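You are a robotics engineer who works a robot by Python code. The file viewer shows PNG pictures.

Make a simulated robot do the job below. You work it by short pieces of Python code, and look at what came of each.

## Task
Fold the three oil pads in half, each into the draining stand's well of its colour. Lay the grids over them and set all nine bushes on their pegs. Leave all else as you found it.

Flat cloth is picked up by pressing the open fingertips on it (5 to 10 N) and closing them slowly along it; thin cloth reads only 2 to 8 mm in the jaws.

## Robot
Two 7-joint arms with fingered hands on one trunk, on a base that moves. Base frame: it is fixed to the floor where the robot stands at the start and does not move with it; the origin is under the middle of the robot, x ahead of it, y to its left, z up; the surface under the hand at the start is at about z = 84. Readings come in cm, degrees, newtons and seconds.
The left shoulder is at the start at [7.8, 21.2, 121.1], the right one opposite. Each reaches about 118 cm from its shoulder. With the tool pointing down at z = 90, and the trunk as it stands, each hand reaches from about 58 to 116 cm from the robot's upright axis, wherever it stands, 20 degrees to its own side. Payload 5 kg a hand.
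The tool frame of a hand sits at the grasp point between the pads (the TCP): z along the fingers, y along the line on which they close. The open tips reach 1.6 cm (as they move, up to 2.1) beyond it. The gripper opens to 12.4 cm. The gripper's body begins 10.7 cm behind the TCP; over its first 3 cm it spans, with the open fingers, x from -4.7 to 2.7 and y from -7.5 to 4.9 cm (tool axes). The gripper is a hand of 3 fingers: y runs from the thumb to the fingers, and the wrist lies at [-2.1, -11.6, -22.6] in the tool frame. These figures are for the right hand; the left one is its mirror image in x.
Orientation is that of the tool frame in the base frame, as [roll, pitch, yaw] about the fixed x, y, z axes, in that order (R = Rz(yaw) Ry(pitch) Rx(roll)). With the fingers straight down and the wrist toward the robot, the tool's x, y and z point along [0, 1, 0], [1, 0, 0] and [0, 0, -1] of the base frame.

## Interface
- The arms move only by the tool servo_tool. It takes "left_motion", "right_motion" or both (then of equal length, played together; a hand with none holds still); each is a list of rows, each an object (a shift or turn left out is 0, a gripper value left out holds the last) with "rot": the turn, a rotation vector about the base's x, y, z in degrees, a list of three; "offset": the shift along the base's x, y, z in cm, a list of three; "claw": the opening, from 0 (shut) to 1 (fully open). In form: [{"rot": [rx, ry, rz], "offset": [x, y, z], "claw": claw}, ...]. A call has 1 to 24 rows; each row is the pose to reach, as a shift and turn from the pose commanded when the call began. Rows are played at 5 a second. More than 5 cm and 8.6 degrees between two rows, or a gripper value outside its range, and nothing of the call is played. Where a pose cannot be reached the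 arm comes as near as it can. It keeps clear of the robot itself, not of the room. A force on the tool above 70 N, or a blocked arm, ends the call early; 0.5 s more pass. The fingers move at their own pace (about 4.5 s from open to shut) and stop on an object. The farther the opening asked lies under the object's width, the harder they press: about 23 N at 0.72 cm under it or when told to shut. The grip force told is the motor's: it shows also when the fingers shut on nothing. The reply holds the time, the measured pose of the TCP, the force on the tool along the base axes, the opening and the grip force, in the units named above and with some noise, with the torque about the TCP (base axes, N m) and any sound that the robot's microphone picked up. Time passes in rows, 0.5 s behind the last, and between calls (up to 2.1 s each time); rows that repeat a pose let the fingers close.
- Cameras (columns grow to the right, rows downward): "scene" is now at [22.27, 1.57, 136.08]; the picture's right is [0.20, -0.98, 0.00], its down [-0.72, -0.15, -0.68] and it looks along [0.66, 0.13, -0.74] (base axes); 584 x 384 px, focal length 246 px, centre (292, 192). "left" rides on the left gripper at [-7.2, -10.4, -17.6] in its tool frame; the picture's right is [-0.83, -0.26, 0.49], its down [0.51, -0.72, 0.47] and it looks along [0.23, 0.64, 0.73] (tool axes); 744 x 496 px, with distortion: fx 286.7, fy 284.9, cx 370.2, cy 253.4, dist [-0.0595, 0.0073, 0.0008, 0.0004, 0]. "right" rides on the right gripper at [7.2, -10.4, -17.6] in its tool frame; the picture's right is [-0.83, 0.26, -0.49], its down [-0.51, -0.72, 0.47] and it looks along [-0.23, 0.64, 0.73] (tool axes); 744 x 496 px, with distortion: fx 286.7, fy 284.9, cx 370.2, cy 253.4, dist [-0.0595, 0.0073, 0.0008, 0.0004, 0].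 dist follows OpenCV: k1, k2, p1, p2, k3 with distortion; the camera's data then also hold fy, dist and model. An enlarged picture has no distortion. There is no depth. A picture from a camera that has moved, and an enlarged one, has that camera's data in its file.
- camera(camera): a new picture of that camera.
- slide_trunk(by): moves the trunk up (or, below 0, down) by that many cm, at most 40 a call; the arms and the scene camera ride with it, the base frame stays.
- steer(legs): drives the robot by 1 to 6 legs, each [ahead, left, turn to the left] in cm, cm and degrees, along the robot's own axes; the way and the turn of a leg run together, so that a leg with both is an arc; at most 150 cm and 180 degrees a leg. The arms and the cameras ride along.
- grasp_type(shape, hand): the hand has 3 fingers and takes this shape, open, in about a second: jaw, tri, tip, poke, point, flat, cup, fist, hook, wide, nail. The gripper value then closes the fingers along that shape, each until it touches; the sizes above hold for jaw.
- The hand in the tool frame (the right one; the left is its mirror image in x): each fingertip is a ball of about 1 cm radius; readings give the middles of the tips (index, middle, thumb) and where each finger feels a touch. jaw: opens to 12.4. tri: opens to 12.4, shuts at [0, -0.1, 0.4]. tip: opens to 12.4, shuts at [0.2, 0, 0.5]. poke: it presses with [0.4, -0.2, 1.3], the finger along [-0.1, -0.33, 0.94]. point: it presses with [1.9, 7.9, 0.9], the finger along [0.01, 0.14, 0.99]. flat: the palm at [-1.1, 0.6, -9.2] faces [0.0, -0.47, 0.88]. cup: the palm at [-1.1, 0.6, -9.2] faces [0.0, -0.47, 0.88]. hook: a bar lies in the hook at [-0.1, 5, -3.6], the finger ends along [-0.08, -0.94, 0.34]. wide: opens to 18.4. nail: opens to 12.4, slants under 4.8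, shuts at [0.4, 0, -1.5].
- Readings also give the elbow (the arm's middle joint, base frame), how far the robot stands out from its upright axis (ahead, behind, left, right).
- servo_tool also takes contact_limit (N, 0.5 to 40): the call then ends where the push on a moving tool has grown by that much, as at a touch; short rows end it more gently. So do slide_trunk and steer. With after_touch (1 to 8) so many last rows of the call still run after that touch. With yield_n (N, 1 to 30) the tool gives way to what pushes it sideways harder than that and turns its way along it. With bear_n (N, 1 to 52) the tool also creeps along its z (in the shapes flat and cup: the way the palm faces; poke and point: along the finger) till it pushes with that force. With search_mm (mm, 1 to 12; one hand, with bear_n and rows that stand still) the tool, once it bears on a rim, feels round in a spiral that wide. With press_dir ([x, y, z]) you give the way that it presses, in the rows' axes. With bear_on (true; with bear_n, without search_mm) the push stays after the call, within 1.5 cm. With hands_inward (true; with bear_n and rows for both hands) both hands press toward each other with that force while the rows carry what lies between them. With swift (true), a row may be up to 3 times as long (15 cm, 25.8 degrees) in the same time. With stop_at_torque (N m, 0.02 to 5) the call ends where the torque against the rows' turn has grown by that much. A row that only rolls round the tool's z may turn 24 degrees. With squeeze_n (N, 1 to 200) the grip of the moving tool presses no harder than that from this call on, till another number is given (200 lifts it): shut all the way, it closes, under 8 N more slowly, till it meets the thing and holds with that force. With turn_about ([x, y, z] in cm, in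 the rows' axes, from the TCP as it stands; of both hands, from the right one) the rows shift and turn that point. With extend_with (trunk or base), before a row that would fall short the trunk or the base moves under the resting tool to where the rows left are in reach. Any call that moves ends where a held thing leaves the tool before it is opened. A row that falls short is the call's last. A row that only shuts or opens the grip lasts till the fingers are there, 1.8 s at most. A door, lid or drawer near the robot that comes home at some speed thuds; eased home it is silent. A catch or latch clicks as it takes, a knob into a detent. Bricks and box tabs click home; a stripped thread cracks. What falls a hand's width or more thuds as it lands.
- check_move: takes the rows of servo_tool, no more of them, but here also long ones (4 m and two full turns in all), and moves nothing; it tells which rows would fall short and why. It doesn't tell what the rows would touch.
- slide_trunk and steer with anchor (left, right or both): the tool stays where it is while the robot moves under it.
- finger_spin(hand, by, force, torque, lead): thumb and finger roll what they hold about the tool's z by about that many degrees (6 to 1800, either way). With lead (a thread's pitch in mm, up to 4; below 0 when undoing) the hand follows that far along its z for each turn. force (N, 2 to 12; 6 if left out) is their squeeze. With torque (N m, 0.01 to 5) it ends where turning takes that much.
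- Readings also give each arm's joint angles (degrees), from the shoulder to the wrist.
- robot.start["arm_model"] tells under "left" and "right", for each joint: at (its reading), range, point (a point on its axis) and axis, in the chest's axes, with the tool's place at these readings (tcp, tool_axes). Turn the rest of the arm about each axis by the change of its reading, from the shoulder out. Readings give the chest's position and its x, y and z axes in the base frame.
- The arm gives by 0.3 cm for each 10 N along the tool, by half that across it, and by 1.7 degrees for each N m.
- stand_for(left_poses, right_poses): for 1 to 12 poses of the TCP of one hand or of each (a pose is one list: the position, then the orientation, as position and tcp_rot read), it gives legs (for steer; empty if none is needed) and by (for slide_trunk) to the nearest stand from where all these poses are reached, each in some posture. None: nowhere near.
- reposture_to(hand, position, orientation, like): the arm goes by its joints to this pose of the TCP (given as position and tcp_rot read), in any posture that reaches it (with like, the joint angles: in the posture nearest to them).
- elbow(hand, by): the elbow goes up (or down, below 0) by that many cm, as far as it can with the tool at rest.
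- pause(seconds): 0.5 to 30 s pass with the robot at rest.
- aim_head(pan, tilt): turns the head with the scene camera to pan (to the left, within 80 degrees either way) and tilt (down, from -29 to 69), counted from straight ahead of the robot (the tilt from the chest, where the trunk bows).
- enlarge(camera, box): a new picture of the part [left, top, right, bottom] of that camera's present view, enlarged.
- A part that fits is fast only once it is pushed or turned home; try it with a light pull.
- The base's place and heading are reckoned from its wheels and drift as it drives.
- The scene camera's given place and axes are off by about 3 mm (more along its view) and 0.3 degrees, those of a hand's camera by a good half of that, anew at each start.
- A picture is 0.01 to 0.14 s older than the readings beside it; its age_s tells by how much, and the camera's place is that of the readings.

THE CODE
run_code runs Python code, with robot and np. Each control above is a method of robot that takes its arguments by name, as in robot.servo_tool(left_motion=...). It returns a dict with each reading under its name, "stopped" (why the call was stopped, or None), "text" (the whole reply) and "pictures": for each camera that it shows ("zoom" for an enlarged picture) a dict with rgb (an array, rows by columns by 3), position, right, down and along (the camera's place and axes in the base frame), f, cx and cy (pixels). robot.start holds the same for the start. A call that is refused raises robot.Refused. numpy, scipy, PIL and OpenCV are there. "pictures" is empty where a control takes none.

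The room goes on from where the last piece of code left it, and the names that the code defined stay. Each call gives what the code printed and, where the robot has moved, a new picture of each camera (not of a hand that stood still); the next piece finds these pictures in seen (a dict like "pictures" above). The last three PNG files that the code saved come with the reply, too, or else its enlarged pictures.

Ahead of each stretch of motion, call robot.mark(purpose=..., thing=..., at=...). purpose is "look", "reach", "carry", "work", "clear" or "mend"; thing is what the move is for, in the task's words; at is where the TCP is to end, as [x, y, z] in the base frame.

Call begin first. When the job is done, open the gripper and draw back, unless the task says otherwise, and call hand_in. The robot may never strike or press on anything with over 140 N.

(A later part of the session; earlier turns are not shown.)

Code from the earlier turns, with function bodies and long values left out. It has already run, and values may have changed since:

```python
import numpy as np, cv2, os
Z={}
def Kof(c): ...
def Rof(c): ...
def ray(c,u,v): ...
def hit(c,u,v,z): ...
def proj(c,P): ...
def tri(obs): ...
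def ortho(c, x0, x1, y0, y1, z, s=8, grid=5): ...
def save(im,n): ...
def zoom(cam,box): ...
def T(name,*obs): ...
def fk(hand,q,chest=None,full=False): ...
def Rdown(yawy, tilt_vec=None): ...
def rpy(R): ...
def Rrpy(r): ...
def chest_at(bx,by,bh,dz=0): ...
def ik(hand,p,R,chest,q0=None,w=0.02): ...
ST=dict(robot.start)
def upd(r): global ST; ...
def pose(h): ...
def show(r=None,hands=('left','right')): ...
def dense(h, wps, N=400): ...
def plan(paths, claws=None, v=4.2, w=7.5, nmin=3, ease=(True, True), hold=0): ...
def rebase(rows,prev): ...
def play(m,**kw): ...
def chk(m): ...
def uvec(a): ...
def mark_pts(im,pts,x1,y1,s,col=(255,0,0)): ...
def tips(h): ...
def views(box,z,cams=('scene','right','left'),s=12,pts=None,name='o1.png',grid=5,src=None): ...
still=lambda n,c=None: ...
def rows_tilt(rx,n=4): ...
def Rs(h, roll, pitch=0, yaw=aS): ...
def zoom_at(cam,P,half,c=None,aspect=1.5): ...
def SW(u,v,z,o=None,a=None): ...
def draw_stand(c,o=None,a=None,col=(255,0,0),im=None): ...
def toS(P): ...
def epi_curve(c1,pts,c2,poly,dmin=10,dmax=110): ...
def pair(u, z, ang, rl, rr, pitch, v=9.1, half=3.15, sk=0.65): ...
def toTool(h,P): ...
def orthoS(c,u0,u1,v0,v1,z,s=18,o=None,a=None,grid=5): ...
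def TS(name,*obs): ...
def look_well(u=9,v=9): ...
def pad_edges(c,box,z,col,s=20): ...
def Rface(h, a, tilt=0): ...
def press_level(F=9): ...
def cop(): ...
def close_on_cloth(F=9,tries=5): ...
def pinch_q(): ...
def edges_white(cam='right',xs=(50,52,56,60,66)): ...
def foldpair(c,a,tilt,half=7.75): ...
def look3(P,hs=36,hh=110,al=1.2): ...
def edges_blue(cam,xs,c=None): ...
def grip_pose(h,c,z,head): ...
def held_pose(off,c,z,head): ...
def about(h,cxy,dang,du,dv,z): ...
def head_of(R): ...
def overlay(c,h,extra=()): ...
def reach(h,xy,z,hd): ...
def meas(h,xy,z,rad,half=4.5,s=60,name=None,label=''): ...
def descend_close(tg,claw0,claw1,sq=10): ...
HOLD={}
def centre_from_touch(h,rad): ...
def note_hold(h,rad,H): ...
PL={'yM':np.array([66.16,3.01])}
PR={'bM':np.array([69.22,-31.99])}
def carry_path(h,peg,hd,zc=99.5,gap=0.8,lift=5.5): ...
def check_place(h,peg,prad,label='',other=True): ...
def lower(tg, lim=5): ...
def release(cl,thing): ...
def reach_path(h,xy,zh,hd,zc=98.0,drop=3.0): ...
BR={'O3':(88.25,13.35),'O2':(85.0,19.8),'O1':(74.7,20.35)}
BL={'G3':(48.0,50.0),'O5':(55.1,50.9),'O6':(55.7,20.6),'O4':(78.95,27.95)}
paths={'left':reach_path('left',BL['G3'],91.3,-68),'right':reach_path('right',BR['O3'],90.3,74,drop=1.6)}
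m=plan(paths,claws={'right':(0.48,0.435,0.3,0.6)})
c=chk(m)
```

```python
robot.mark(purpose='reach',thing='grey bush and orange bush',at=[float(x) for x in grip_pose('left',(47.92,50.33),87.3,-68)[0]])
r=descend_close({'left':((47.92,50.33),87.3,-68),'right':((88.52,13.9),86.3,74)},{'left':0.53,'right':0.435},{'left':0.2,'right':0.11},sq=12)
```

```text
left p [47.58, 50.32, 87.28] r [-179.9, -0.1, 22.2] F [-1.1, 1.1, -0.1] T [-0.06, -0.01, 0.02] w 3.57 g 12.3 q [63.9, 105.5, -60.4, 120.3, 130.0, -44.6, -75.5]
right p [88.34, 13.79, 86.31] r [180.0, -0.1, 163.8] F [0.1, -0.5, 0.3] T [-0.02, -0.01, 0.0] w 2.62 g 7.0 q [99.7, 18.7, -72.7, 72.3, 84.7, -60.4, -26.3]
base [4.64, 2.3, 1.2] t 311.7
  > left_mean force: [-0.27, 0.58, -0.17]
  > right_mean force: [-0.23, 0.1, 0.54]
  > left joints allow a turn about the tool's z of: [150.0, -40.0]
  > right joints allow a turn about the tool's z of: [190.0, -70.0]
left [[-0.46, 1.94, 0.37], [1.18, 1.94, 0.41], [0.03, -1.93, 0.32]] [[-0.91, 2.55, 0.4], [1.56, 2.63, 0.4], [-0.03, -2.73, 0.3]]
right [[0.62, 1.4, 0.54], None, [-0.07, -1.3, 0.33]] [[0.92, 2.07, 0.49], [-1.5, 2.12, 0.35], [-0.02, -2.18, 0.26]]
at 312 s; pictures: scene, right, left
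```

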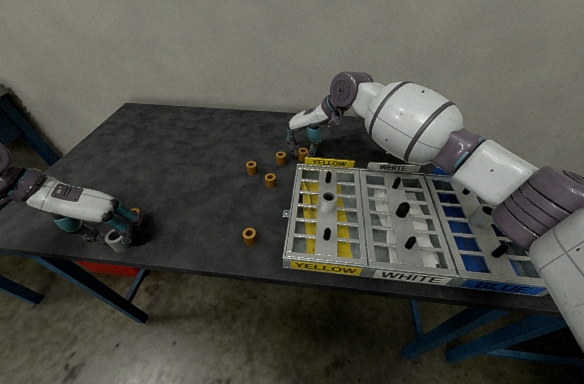

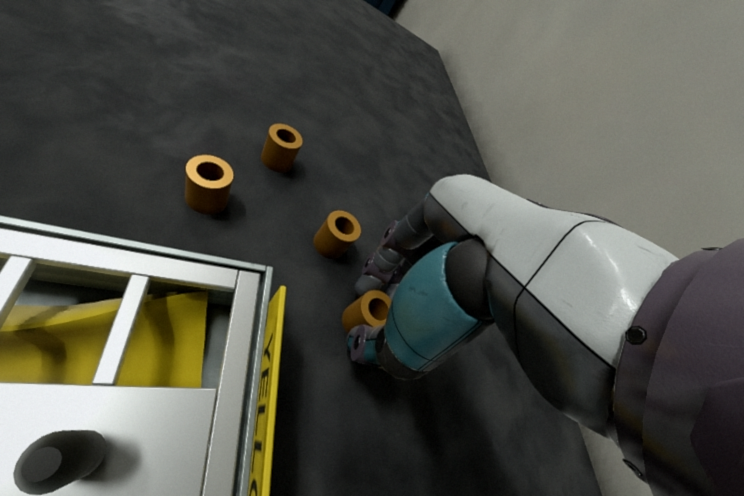

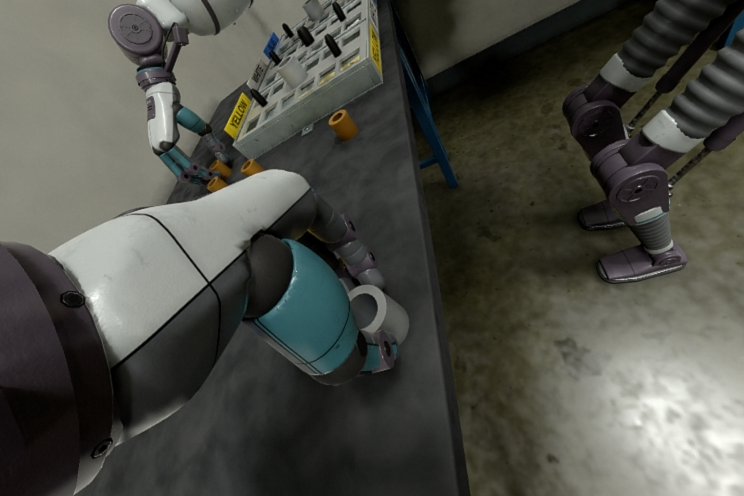

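```python
r=robot.camera(camera='right'); print([k for k in r if k!='pictures'])
if 'right_touch' in r: upd(r)
else: r=upd(robot.pause(seconds=0.5))
show(r); print(ST['left_touch'],ST['right_touch'],ST['right_fingertips'])
```

```text
['stopped', 'text', 'taken']
left p [47.58, 50.32, 87.27] r [-179.9, -0.1, 22.2] F [-1.1, 1.1, -0.1] T [-0.05, 0.02, 0.01] w 3.57 g 12.4 q [63.9, 105.5, -60.4, 120.3, 130.0, -44.6, -75.5]
right p [88.33, 13.8, 86.34] r [180.0, -0.1, 163.8] F [-0.6, -0.3, 0.8] T [-0.03, -0.03, -0.01] w 2.38 g 8.4 q [99.7, 18.7, -72.7, 72.3, 84.8, -60.4, -26.3]
base [4.64, 2.3, 1.2] t 312.2
  > left_mean force: [-0.91, 0.93, -0.16]
  > right_mean force: [-0.55, -0.22, 0.73]
[[-0.49, 1.94, 0.46], [1.26, 1.96, 0.4], [0.01, -1.89, 0.29]] [[0.61, 1.4, 0.52], [-1.02, 1.3, 0.42], [-0.16, -1.29, 0.35]] [[0.92, 2.07, 0.49], [-1.44, 2.06, 0.45], [-0.02, -2.18, 0.26]]
at 312 s; pictures: scene
```

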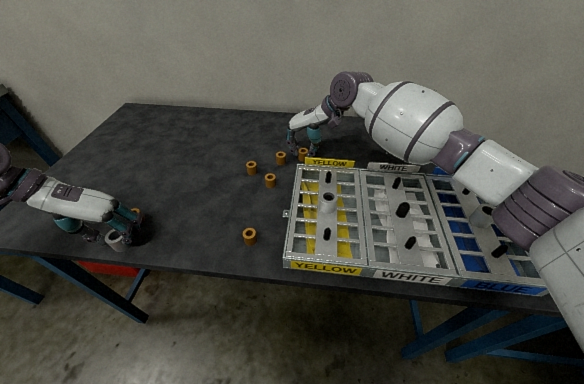

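```python
note_hold('left',2.03,4.0); note_hold('right',1.5,3.2)
PL['wM']=np.array([67.75,-14.56]); PR['bF']=np.array([78.2,-31.12])
paths={'left':carry_path('left',PL['wM'],-68,gap=0.6),'right':carry_path('right',PR['bF'],82,zc=98.6,lift=6.5,gap=0.6)}
m=plan(paths,v=4.2); c=chk(m)
if 'every row' in c['text']:
    robot.mark(purpose='carry',thing='grey bush and orange bush',at=[float(x) for x in paths['left'][-1][0]])
    r=play(m); show(r); print(ST['left_touch'],ST['right_touch'])
    save(check_place('left',PL['wM'],1.26,'wM'),'a.png'); save(check_place('right',PR['bF'],0.78,'bF'),'b.png')
```

```text
left {'off': array([0.3 , 0.23, 0.  ]), 'dz': 3.219999999999999, 'rad': 2.03, 'H': 4.0}
right {'off': array([-0.08,  0.26,  0.  ]), 'dz': 2.2900000000000063, 'rad': 1.5, 'H': 3.2}
21 rows: every row is in reach
left fingertips at the last pose, as now bent (base frame): [[67.6, -17.1, 96.2], [69.9, -16.3, 96.2], [66.4, -11.9, 96.3]]
right fingertips at the last pose, as now bent (base frame): [[77.4, -29.2, 95.0], [79.8, -29.6, 95.2], [77.7, -33.5, 95.3]]
left p [67.43, -14.47, 96.59] r [179.9, 0.1, 22.0] F [0.2, 0.1, -2.4] T [-0.04, 0.03, -0.02] w 3.25 g 12.4 q [90.4, 17.3, -59.4, 108.8, 62.3, -80.3, 8.8]
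right p [78.09, -31.36, 95.55] r [-179.8, 0.1, 172.2] F [-0.2, 0.1, -1.0] T [-0.03, -0.03, 0.0] w 2.06 g 12.3 q [95.1, 61.1, -59.7, 89.7, 109.0, -78.0, -57.4]
base [4.64, 2.3, 1.2] t 317.1
  > left joints allow a turn about the tool's z of: [180.0, -150.0]
  > right joints allow a turn about the tool's z of: [210.0, -130.0]
[[-0.42, 1.88, 0.51], [1.11, 2.09, 0.52], [-0.07, -1.95, 0.34]] [[0.56, 1.46, 0.56], [-1.03, 1.27, 0.33], [-0.11, -1.3, 0.44]]
at 317 s; pictures: scene, right, left, a.png, b.png
```

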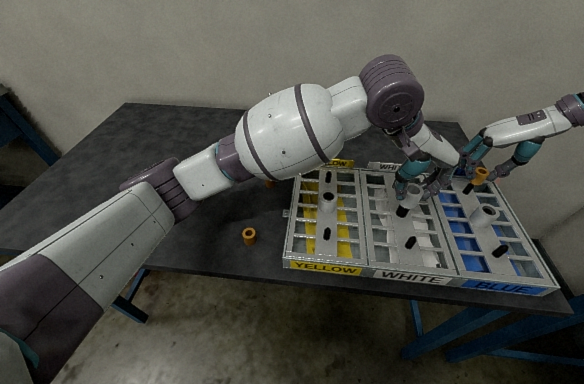

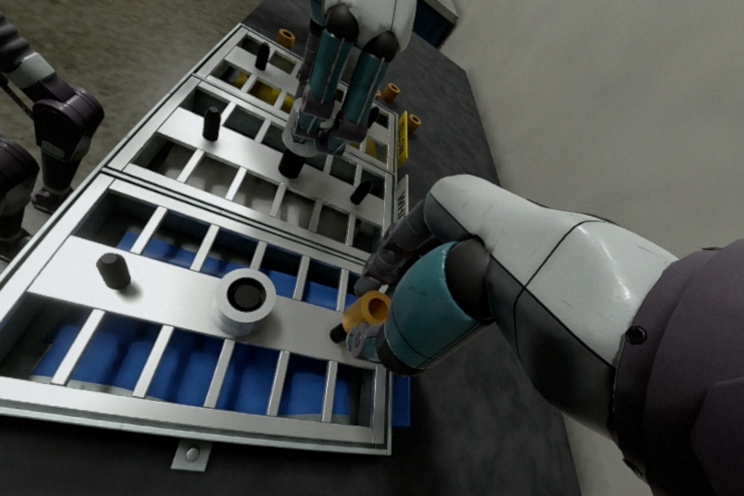

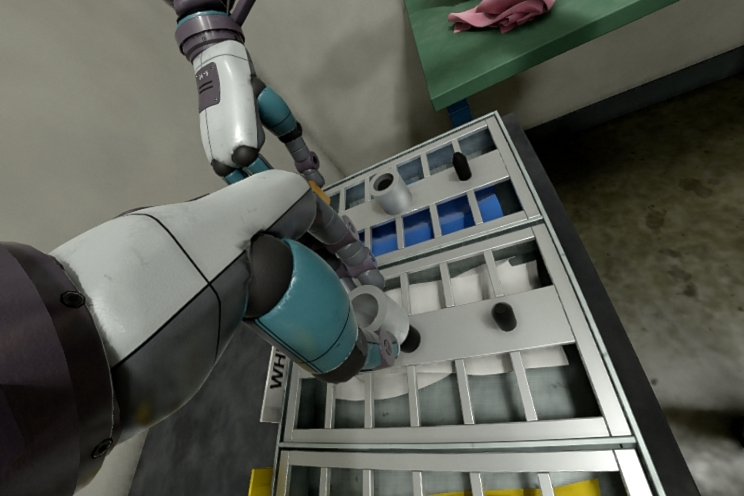

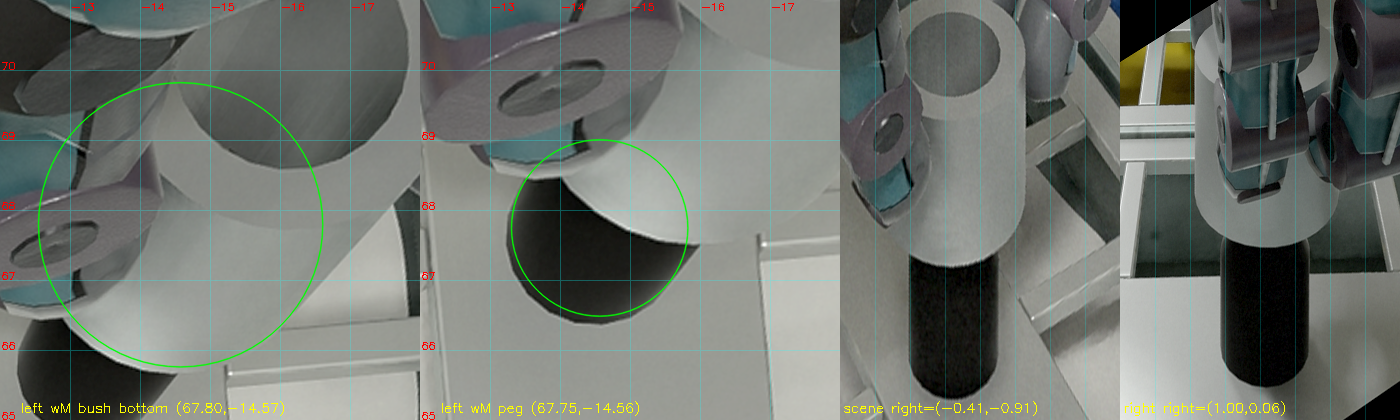

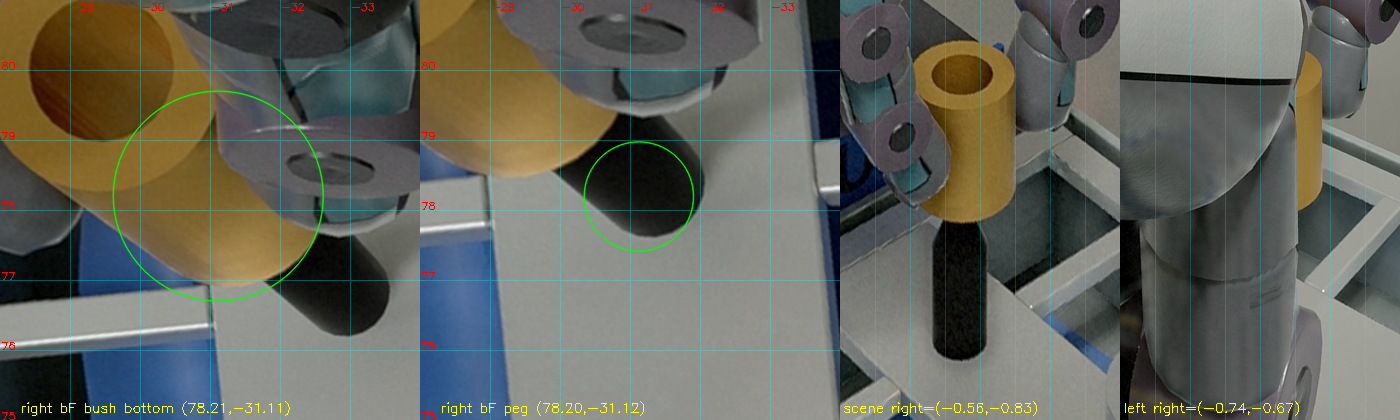

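```python
r=lower({'left':(-0.03,0.0),'right':(0.0,0.0)})
```

```text
left seat expected 92.15
right seat expected 91.22
left p [67.4, -14.48, 91.99] r [179.8, 0.1, 22.0] F [-0.1, 0.7, 1.5] T [-0.13, 0.0, 0.0] w 3.33 g 12.1 q [87.0, 18.1, -61.2, 108.3, 59.4, -77.2, 7.2]
right p [78.12, -31.41, 90.99] r [-179.8, 0.1, 172.1] F [0.9, 0.1, 0.7] T [0.04, 0.02, 0.02] w 2.24 g 11.8 q [92.4, 60.9, -61.4, 88.9, 108.5, -74.5, -60.1]
base [4.64, 2.3, 1.2] t 320.0
  > left joints allow a turn about the tool's z of: [180.0, -150.0]
  > right joints allow a turn about the tool's z of: [210.0, -130.0]
at 320 s; pictures: scene, right, left
```

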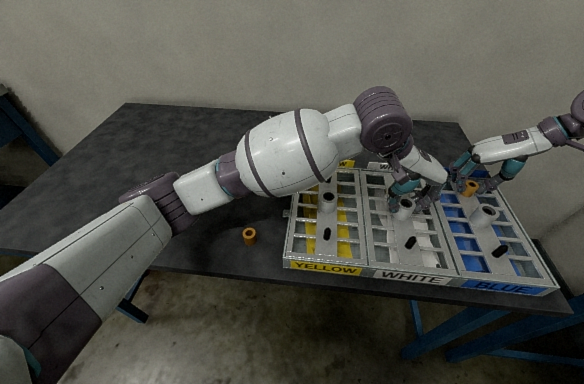

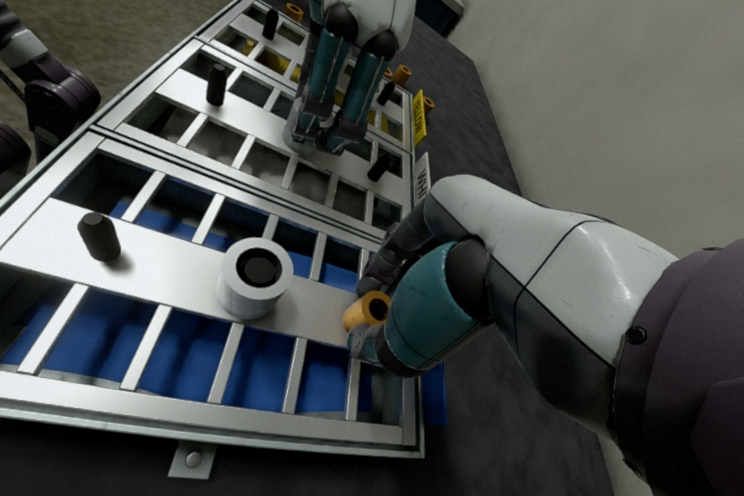

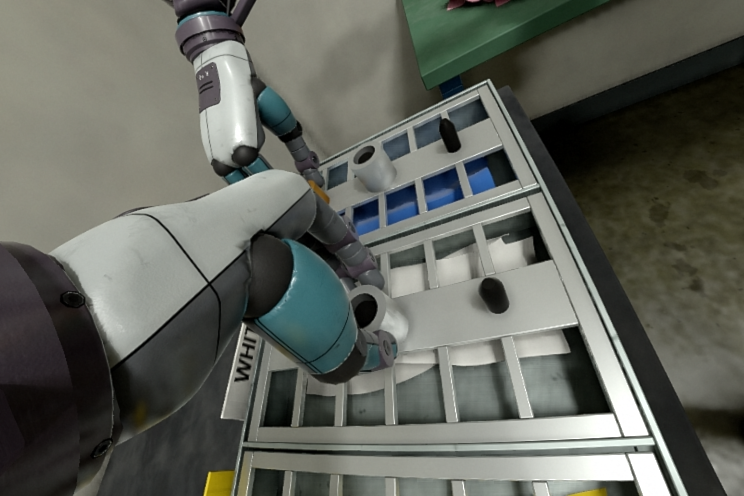

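```python
BR['O2']=(85.3,20.35); BL['O5']=(55.05,51.2)
release({'left':0.48,'right':0.435},'grey bush and orange bush')
paths={'left':reach_path('left',BL['O5'],90.5,-66),'right':reach_path('right',BR['O2'],90.3,74,zc=97.2,drop=2.4)}
m=plan(paths,claws={'left':(0.48,0.435,0.3,0.6)}); c=chk(m)
if 'every row' in c['text']:
    robot.mark(purpose='reach',thing='orange bushes',at=[float(x) for x in paths['left'][-1][0]])
    r=play(m); show(r)
    save(np.hstack([meas('left',BL['O5'],87.25,(1.5,0.9),label='O5 top',s=60),meas('right',BR['O2'],86.9,(1.5,0.9),label='O2 top',s=60)]),'a.png')
```

```text
left p [67.4, -14.46, 92.02] r [179.9, 0.1, 22.0] F [0.2, 0.3, -0.2] T [-0.06, 0.04, -0.02] w 5.77 g 0.1 q [87.0, 18.1, -61.2, 108.3, 59.4, -77.3, 7.2]
right p [78.1, -31.42, 90.94] r [-179.8, 0.1, 172.1] F [0.0, 0.1, 0.0] T [-0.01, -0.01, 0.01] w 5.32 g 0.0 q [92.4, 60.9, -61.4, 88.9, 108.5, -74.5, -60.0]
base [4.64, 2.3, 1.2] t 322.0
  > left_mean force: [0.22, 0.19, -0.39]
  > right_mean force: [0.25, -0.03, 0.75]
  > left joints allow a turn about the tool's z of: [180.0, -150.0]
  > right joints allow a turn about the tool's z of: [210.0, -130.0]
20 rows: every row is in reach
left fingertips at the last pose, as now bent (base frame): [[55.5, 47.4, 89.8], [57.8, 48.3, 89.8], [53.1, 54.9, 89.9]]
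right fingertips at the last pose, as now bent (base frame): [[85.2, 24.0, 89.8], [87.5, 23.4, 89.8], [83.9, 16.7, 90.0]]
left p [54.75, 51.28, 90.33] r [-180.0, -0.1, 24.1] F [0.2, 0.2, -0.1] T [-0.03, 0.02, -0.02] w 5.42 g 0.0 q [54.7, 99.7, -43.1, 113.1, 127.7, -50.7, -68.1]
right p [84.95, 20.37, 90.36] r [180.0, 0.0, 164.2] F [-0.5, -0.3, 0.0] T [0.06, -0.09, -0.02] w 5.35 g 0.1 q [102.6, 15.0, -74.0, 76.1, 82.1, -61.4, -17.6]
base [4.64, 2.3, 1.2] t 326.5
  > left joints allow a turn about the tool's z of: [140.0, -40.0]
  > right joints allow a turn about the tool's z of: [190.0, -80.0]
at 326 s; pictures: scene, right, left, a.png
```

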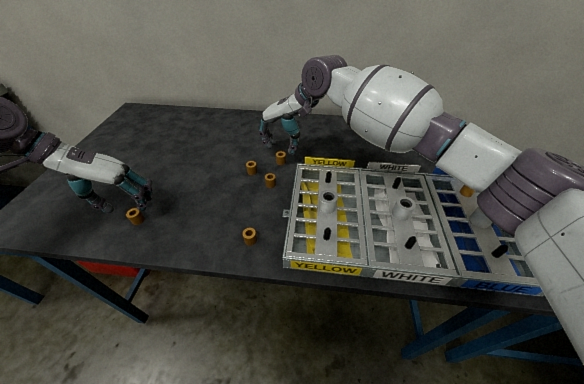

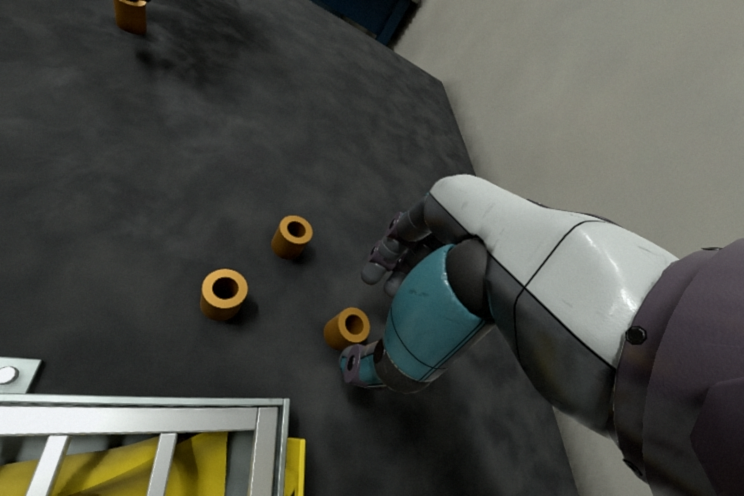

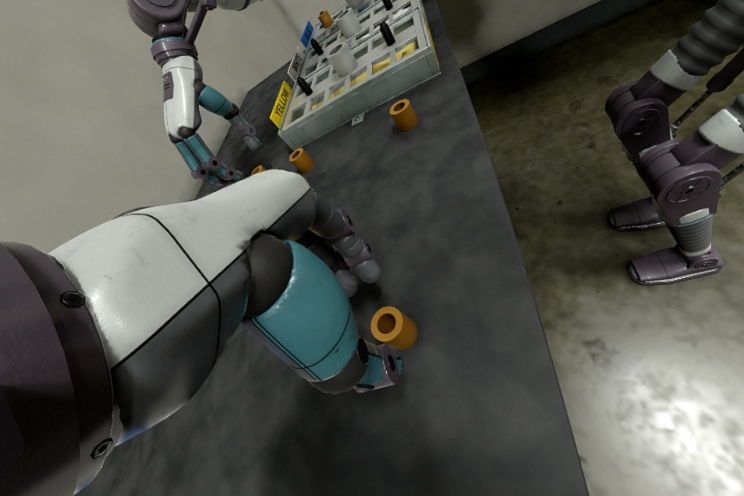

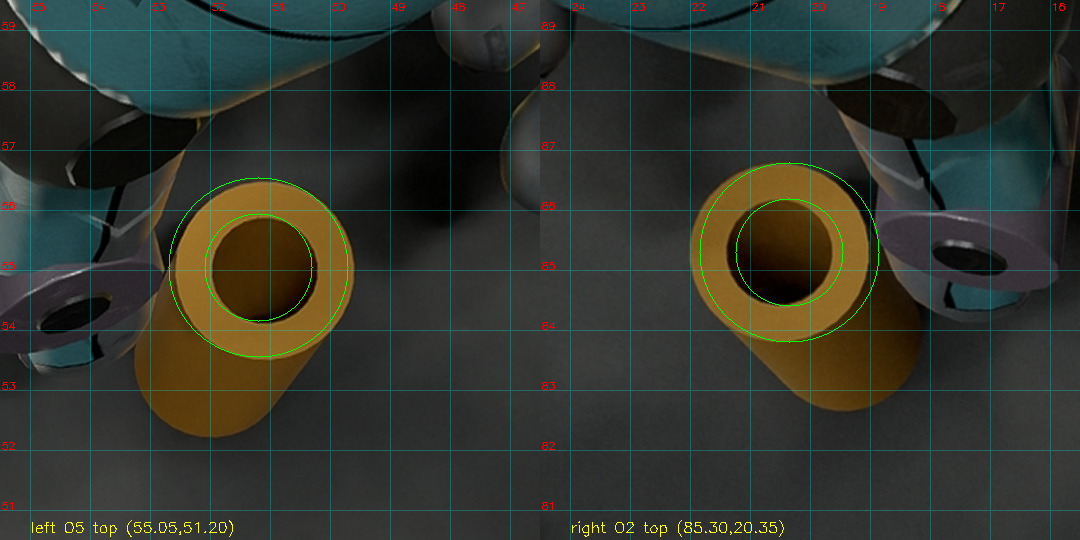

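```python
def descend_close(tg,claw0,claw1,sq=12):
    paths={}
    for h,(xy,z,hd) in tg.items():
        p,R=grip_pose(h,xy,z,hd); p0,_=pose(h)
        paths[h]=[(np.array([p[0],p[1],z+0.62*(p0[2]-z)]),R),(p,R)]
    m=plan(paths,v=1.5,w=3,claws={h:claw0[h] for h in tg})
    r=play(m,contact_limit=8)
    if r['stopped']: show(r,tuple(tg)); return r
    r=upd(robot.servo_tool(**{h+'_motion':[{'claw':float(c)} for c in np.linspace(claw0[h]-0.09,claw1[h],4)] for h in tg},squeeze_n=sq))
    show(r,tuple(tg))
    for h in tg: print(h,ST[h+'_touch'],ST[h+'_fingertips'])
    return r
robot.mark(purpose='reach',thing='orange bushes',at=[float(x) for x in grip_pose('left',(55.0,51.1),86.55,-66)[0]])
r=descend_close({'left':((55.0,51.1),86.55,-66),'right':((85.26,20.48),86.3,74)},{'left':0.435,'right':0.435},{'left':0.05,'right':0.05},sq=12)
```

```text
left p [54.66, 51.1, 86.54] r [180.0, -0.1, 24.1] F [-0.2, -0.2, 0.3] T [-0.09, 0.01, -0.03] w 2.17 g 8.0 q [53.0, 97.6, -45.0, 112.3, 126.0, -48.0, -69.3]
right p [85.01, 20.32, 86.28] r [179.9, 0.0, 164.2] F [-0.1, 0.1, 0.2] T [0.04, -0.07, -0.02] w 2.2 g 9.0 q [99.8, 14.7, -74.4, 74.8, 80.6, -59.3, -19.2]
base [4.64, 2.3, 1.2] t 331.4
  > left_mean force: [0.09, -0.03, 0.09]
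  > right_mean force: [-0.3, -0.15, 0.3]
  > left joints allow a turn about the tool's z of: [140.0, -30.0]
  > right joints allow a turn about the tool's z of: [190.0, -80.0]
left [[-0.29, 1.31, 0.5], [1.21, 1.34, 0.45], [0.21, -1.38, 0.34]] [[-0.99, 1.9, 0.51], [1.57, 2.02, 0.53], [-0.04, -2.21, 0.3]]
right [[0.44, 1.53, 0.48], [-1.15, 1.07, 0.39], [-0.02, -1.28, 0.29]] [[0.87, 2.15, 0.52], [-1.57, 1.99, 0.38], [0.01, -2.06, 0.24]]
at 331 s; pictures: scene, right, left
```

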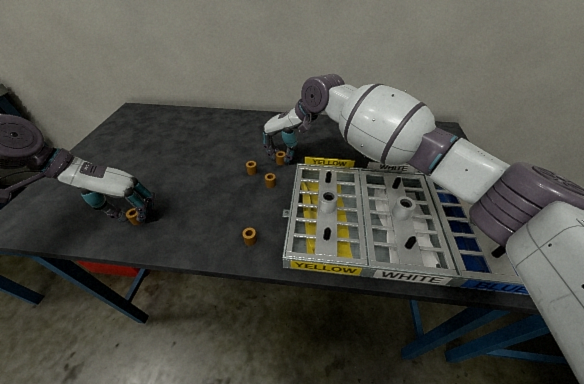

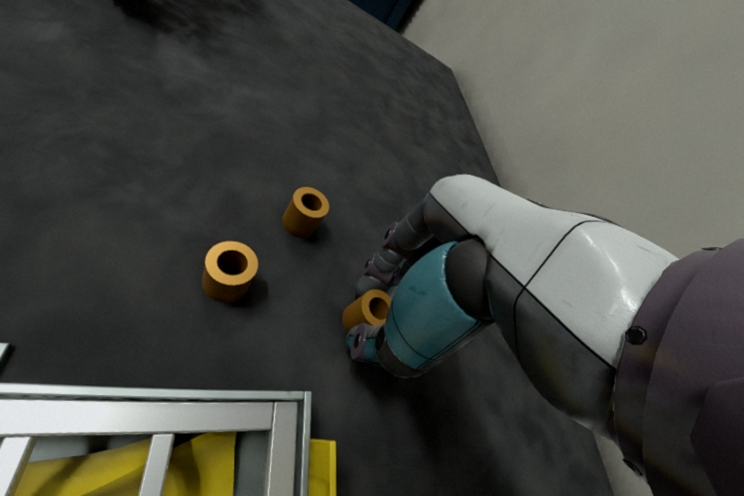

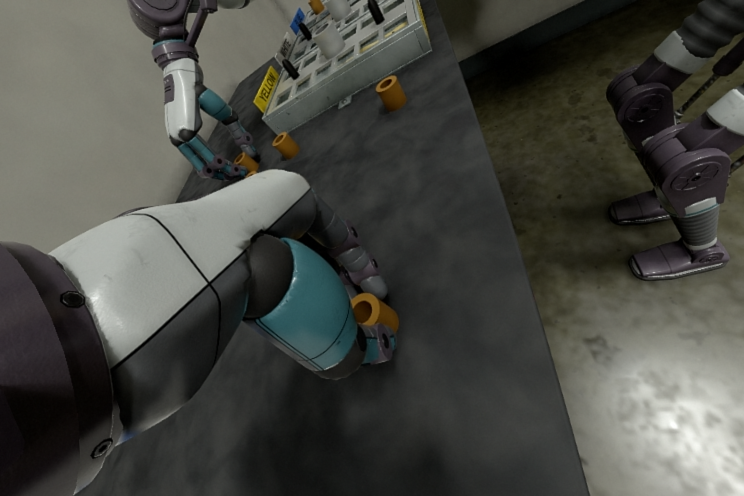

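```python
note_hold('left',1.5,3.2); note_hold('right',1.5,3.2)
PL['wN']=np.array([58.94,-15.42]); PR['bN']=np.array([60.48,-32.86])
paths={'left':carry_path('left',PL['wN'],-66,zc=98.2,gap=0.6),'right':carry_path('right',PR['bN'],80,zc=98.3,lift=6.0,gap=0.5)}
m=plan(paths,v=4.2); c=chk(m)
if 'every row' in c['text']:
    robot.mark(purpose='carry',thing='orange bushes',at=[float(x) for x in paths['left'][-1][0]])
    r=play(m); show(r); print(ST['left_touch'],ST['right_touch'])
    save(check_place('left',PL['wN'],0.78,'wN'),'a.png'); save(check_place('right',PR['bN'],0.78,'bN'),'b.png')
```

```text
left {'off': array([0.4 , 0.17, 0.  ]), 'dz': 2.490000000000009, 'rad': 1.5, 'H': 3.2}
right {'off': array([0.05, 0.27, 0.  ]), 'dz': 2.230000000000004, 'rad': 1.5, 'H': 3.2}
21 rows: every row is in reach
left fingertips at the last pose, as now bent (base frame): [[58.5, -17.5, 95.3], [60.8, -16.6, 95.3], [57.7, -13.4, 95.5]]
right fingertips at the last pose, as now bent (base frame): [[60.0, -30.8, 94.9], [62.4, -31.4, 95.0], [60.1, -35.1, 95.1]]
left p [58.55, -15.41, 95.8] r [179.7, 0.4, 23.9] F [0.1, 0.3, -1.9] T [-0.11, -0.01, -0.01] w 2.06 g 12.5 q [86.5, 16.9, -60.9, 120.6, 55.9, -84.9, 19.9]
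right p [60.49, -33.09, 95.4] r [179.9, 0.0, 169.5] F [-0.4, -0.3, -0.8] T [0.02, -0.07, -0.01] w 2.27 g 12.5 q [87.3, 83.6, -60.0, 116.6, 114.9, -65.4, -52.9]
base [4.64, 2.3, 1.2] t 336.1
  > left joints allow a turn about the tool's z of: [200.0, -130.0]
  > right joints allow a turn about the tool's z of: [190.0, -150.0]
[[-0.26, 1.27, 0.54], [1.19, 1.38, 0.49], [0.21, -1.43, 0.29]] [[0.58, 1.5, 0.53], [-1.09, 1.2, 0.34], [-0.02, -1.27, 0.33]]
at 336 s; pictures: scene, right, left, a.png, b.png
```

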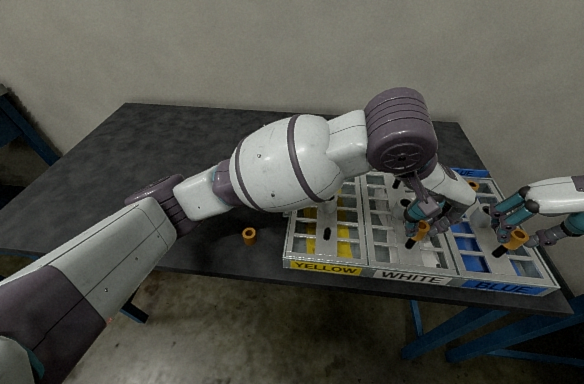

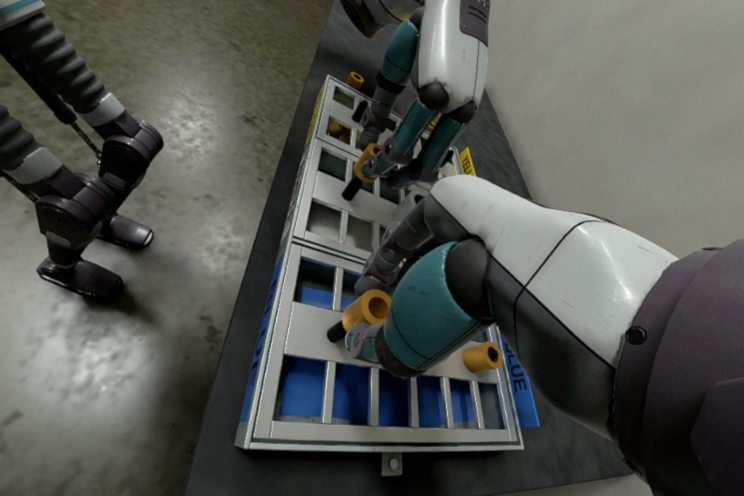

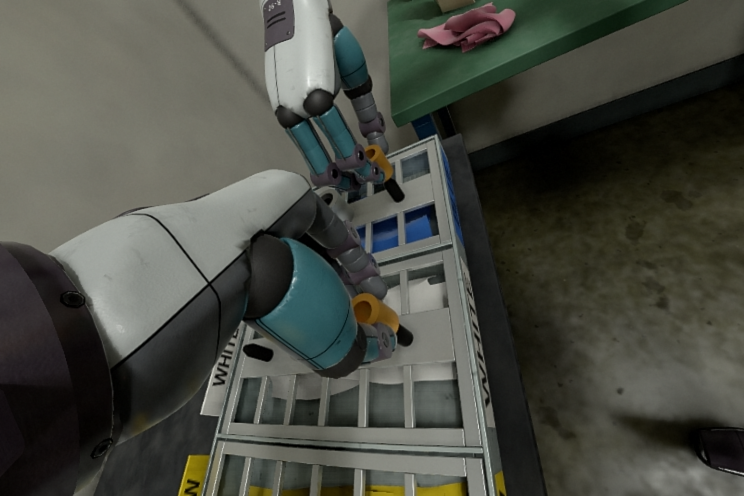

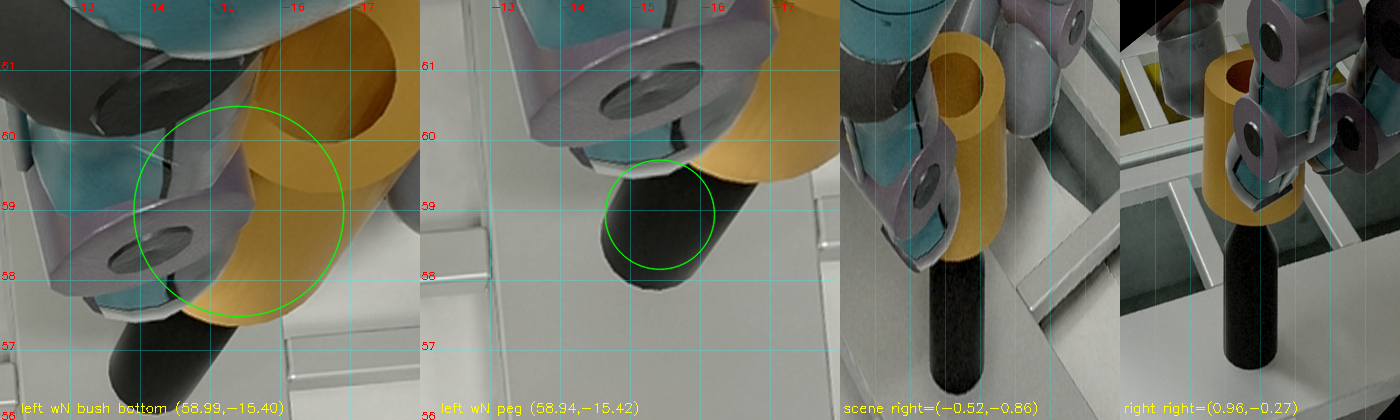

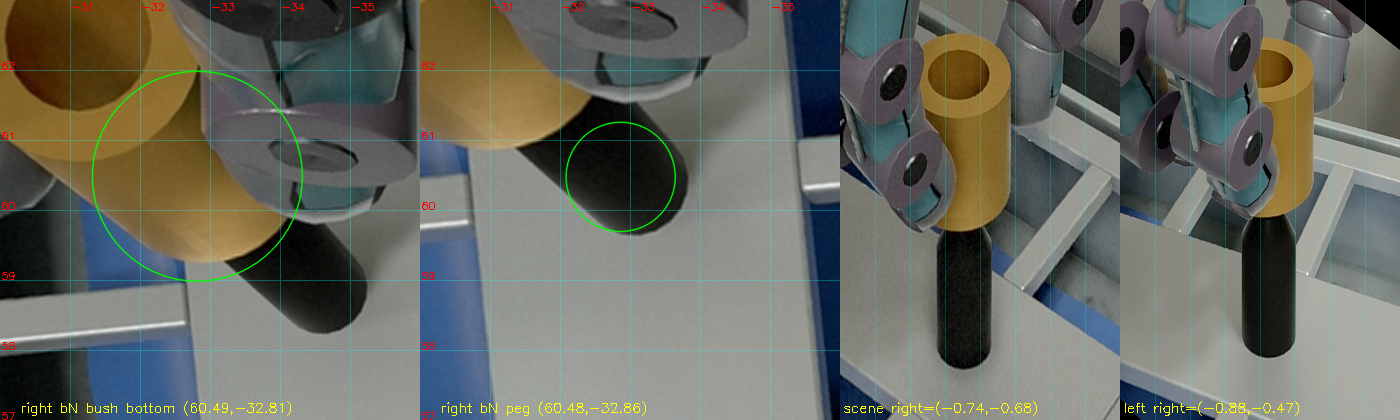

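```python
r=lower({'left':(-0.11,0.0),'right':(-0.25,-0.05)})
```

```text
left seat expected 91.42
right seat expected 91.16
left p [58.44, -15.38, 91.2] r [-179.9, 0.3, 23.8] F [0.9, 0.0, 0.9] T [-0.08, 0.03, -0.05] w 2.06 g 12.2 q [83.1, 18.0, -63.2, 119.9, 52.5, -81.9, 18.3]
right p [60.23, -33.17, 90.88] r [179.9, 0.0, 169.5] F [0.1, -0.5, 0.2] T [0.05, -0.03, 0.0] w 2.27 g 12.2 q [83.4, 83.4, -61.6, 116.1, 113.2, -61.3, -55.5]
base [4.64, 2.3, 1.2] t 338.9
  > left joints allow a turn about the tool's z of: [200.0, -60.0]
  > right joints allow a turn about the tool's z of: [190.0, -150.0]
at 339 s; pictures: scene, right, left
```

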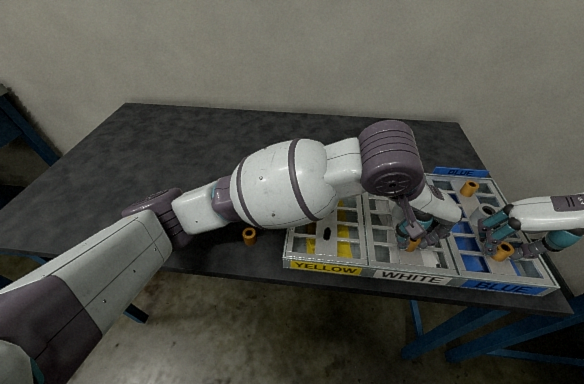

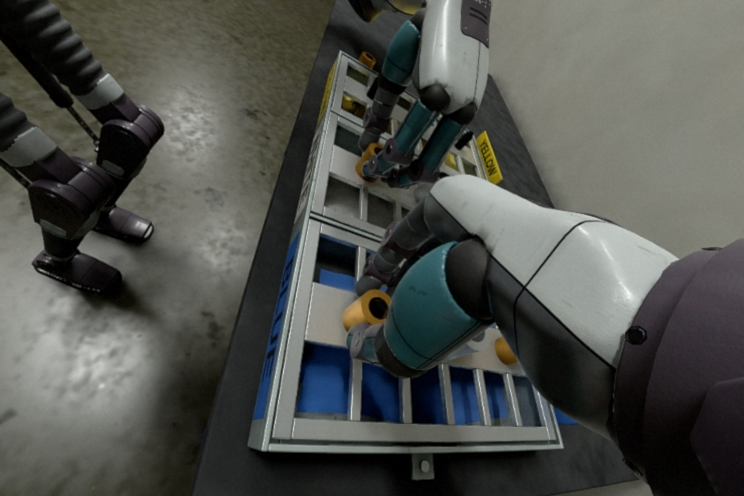

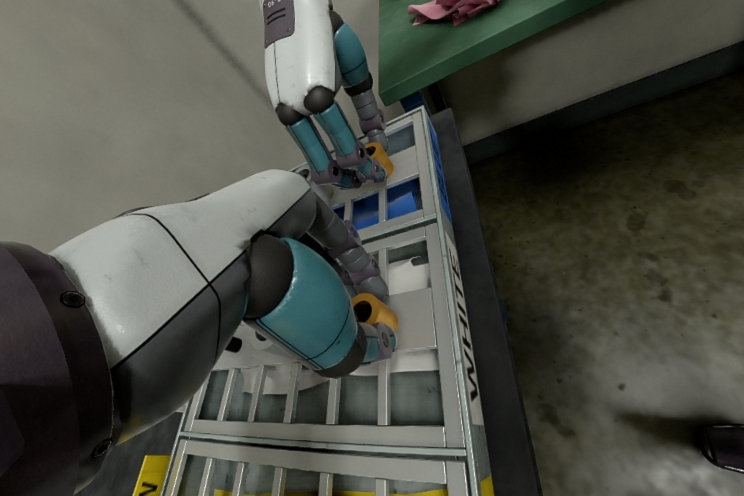

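```python
BR['O4']=(78.95,28.0); BL['O6']=(55.55,20.75)
release({'left':0.435,'right':0.435},'orange bushes')
pL,RL=pose('left'); pR,RR=pose('right')
hL,RgL=grip_pose('left',BL['O6'],90.5,-66); hR,RgR=grip_pose('right',BR['O4'],90.3,84)
paths={'left':[(pL+[0,0,3.4],RL),(np.array([58.,-11,97.0]),RgL),(np.array([56.1,9,96.8]),RgL),(hL+[0.1,-1.6,3.2],RgL),(hL,RgL)],
       'right':[(pR+[0,0,3.6],RR),(np.array([62.5,-32,97.3]),Rdown(80)),(np.array([76.5,-10,97.5]),Rdown(82)),(hR+[0.1,-2.8,3.6],RgR),(hR,RgR)]}
m=plan(paths); c=chk(m)
if 'every row' in c['text']:
    robot.mark(purpose='reach',thing='orange bushes',at=[float(x) for x in hL])
    r=play(m); show(r)
    save(np.hstack([meas('left',BL['O6'],87.25,(1.5,0.9),label='O6 top',s=60),meas('right',BR['O4'],86.9,(1.5,0.9),label='O4 top',s=60)]),'a.png')
```

```text
left p [58.45, -15.35, 91.09] r [-179.9, 0.3, 23.8] F [0.2, 0.3, 0.2] T [-0.04, 0.05, -0.04] w 5.25 g 0.1 q [83.1, 18.0, -63.3, 119.9, 52.4, -81.9, 18.3]
right p [60.23, -33.16, 90.88] r [-180.0, 0.0, 169.5] F [-0.2, -0.5, 0.0] T [0.07, -0.04, -0.01] w 5.21 g 0.0 q [83.4, 83.4, -61.6, 116.1, 113.2, -61.3, -55.5]
base [4.64, 2.3, 1.2] t 340.4
  > left_mean force: [0.44, 0.21, 0.57]
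  > right_mean force: [-0.03, -0.36, 0.29]
  > left joints allow a turn about the tool's z of: [200.0, -60.0]
  > right joints allow a turn about the tool's z of: [190.0, -150.0]
21 rows: every row is in reach
left fingertips at the last pose, as now bent (base frame): [[55.9, 17.0, 90.0], [58.1, 18.0, 90.0], [53.7, 24.2, 90.1]]
right fingertips at the last pose, as now bent (base frame): [[78.1, 31.6, 89.8], [80.5, 31.3, 89.8], [78.3, 24.1, 89.8]]
left p [55.26, 20.74, 90.51] r [179.6, 0.2, 24.0] F [0.0, -0.1, -0.3] T [-0.02, 0.0, 0.01] w 5.28 g 0.0 q [63.6, 66.1, -39.5, 134.3, 80.8, -64.9, -10.7]
right p [78.67, 27.94, 90.26] r [179.9, -0.2, 174.1] F [-0.7, -0.6, 0.4] T [0.07, -0.12, -0.05] w 5.25 g 0.1 q [102.5, 9.5, -75.6, 77.7, 83.7, -62.2, -20.4]
base [4.64, 2.3, 1.2] t 345.1
  > left joints allow a turn about the tool's z of: [110.0, -30.0]
  > right joints allow a turn about the tool's z of: [190.0, -90.0]
at 345 s; pictures: scene, right, left, a.png
```

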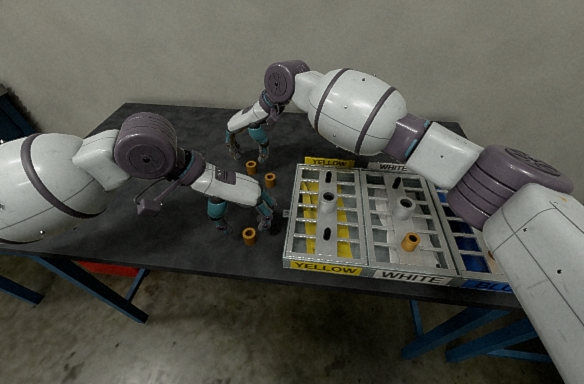

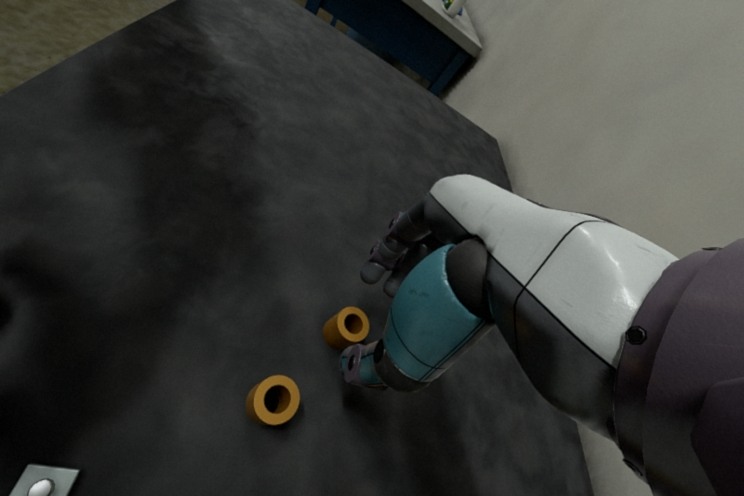

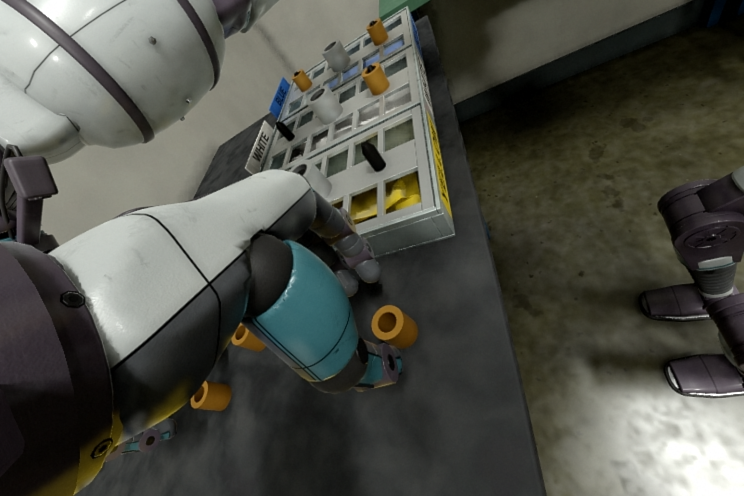

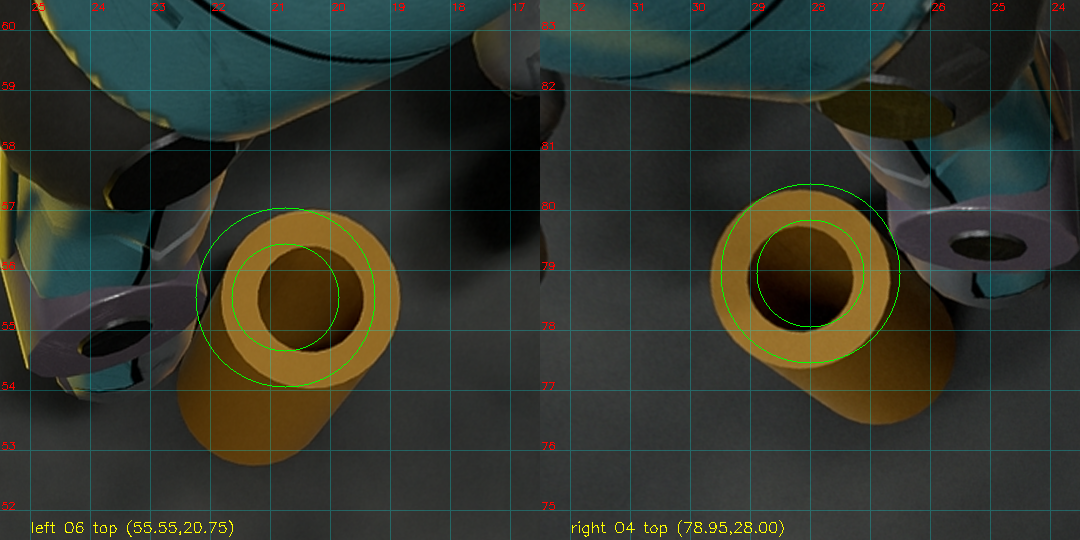

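```python
robot.mark(purpose='reach',thing='orange bushes',at=[float(x) for x in grip_pose('left',(55.55,20.35),86.55,-66)[0]])
r=descend_close({'left':((55.57,20.36),86.55,-66),'right':((78.8,28.12),86.3,84)},{'left':0.435,'right':0.435},{'left':0.05,'right':0.05},sq=12)
```

```text
left p [55.25, 20.37, 86.54] r [-179.9, -0.3, 24.0] F [0.0, 0.5, 0.1] T [-0.08, 0.02, -0.01] w 2.27 g 12.1 q [60.5, 65.1, -41.6, 133.3, 76.0, -62.6, -11.6]
right p [78.52, 27.99, 86.32] r [179.9, -0.1, 174.0] F [-0.2, -1.2, 0.3] T [0.05, -0.03, -0.01] w 2.48 g 7.8 q [99.7, 9.4, -76.3, 76.8, 81.9, -60.3, -21.7]
base [4.64, 2.3, 1.2] t 350.2
  > left_mean force: [0.2, 0.42, -0.06]
  > right_mean force: [-0.09, -0.4, 0.15]
  > left joints allow a turn about the tool's z of: [100.0, -40.0]
  > right joints allow a turn about the tool's z of: [190.0, -90.0]
left [[-0.47, 1.34, 0.51], [0.98, 1.53, 0.39], [0.04, -1.25, 0.32]] [[-0.93, 2.03, 0.54], [1.61, 2.1, 0.46], [0.02, -2.05, 0.34]]
right [[0.5, 1.37, 0.39], [-1.04, 1.28, 0.54], [-0.19, -1.28, 0.34]] [[0.86, 2.12, 0.43], [-1.54, 2.15, 0.52], [0.06, -2.17, 0.23]]
at 350 s; pictures: scene, right, left
```

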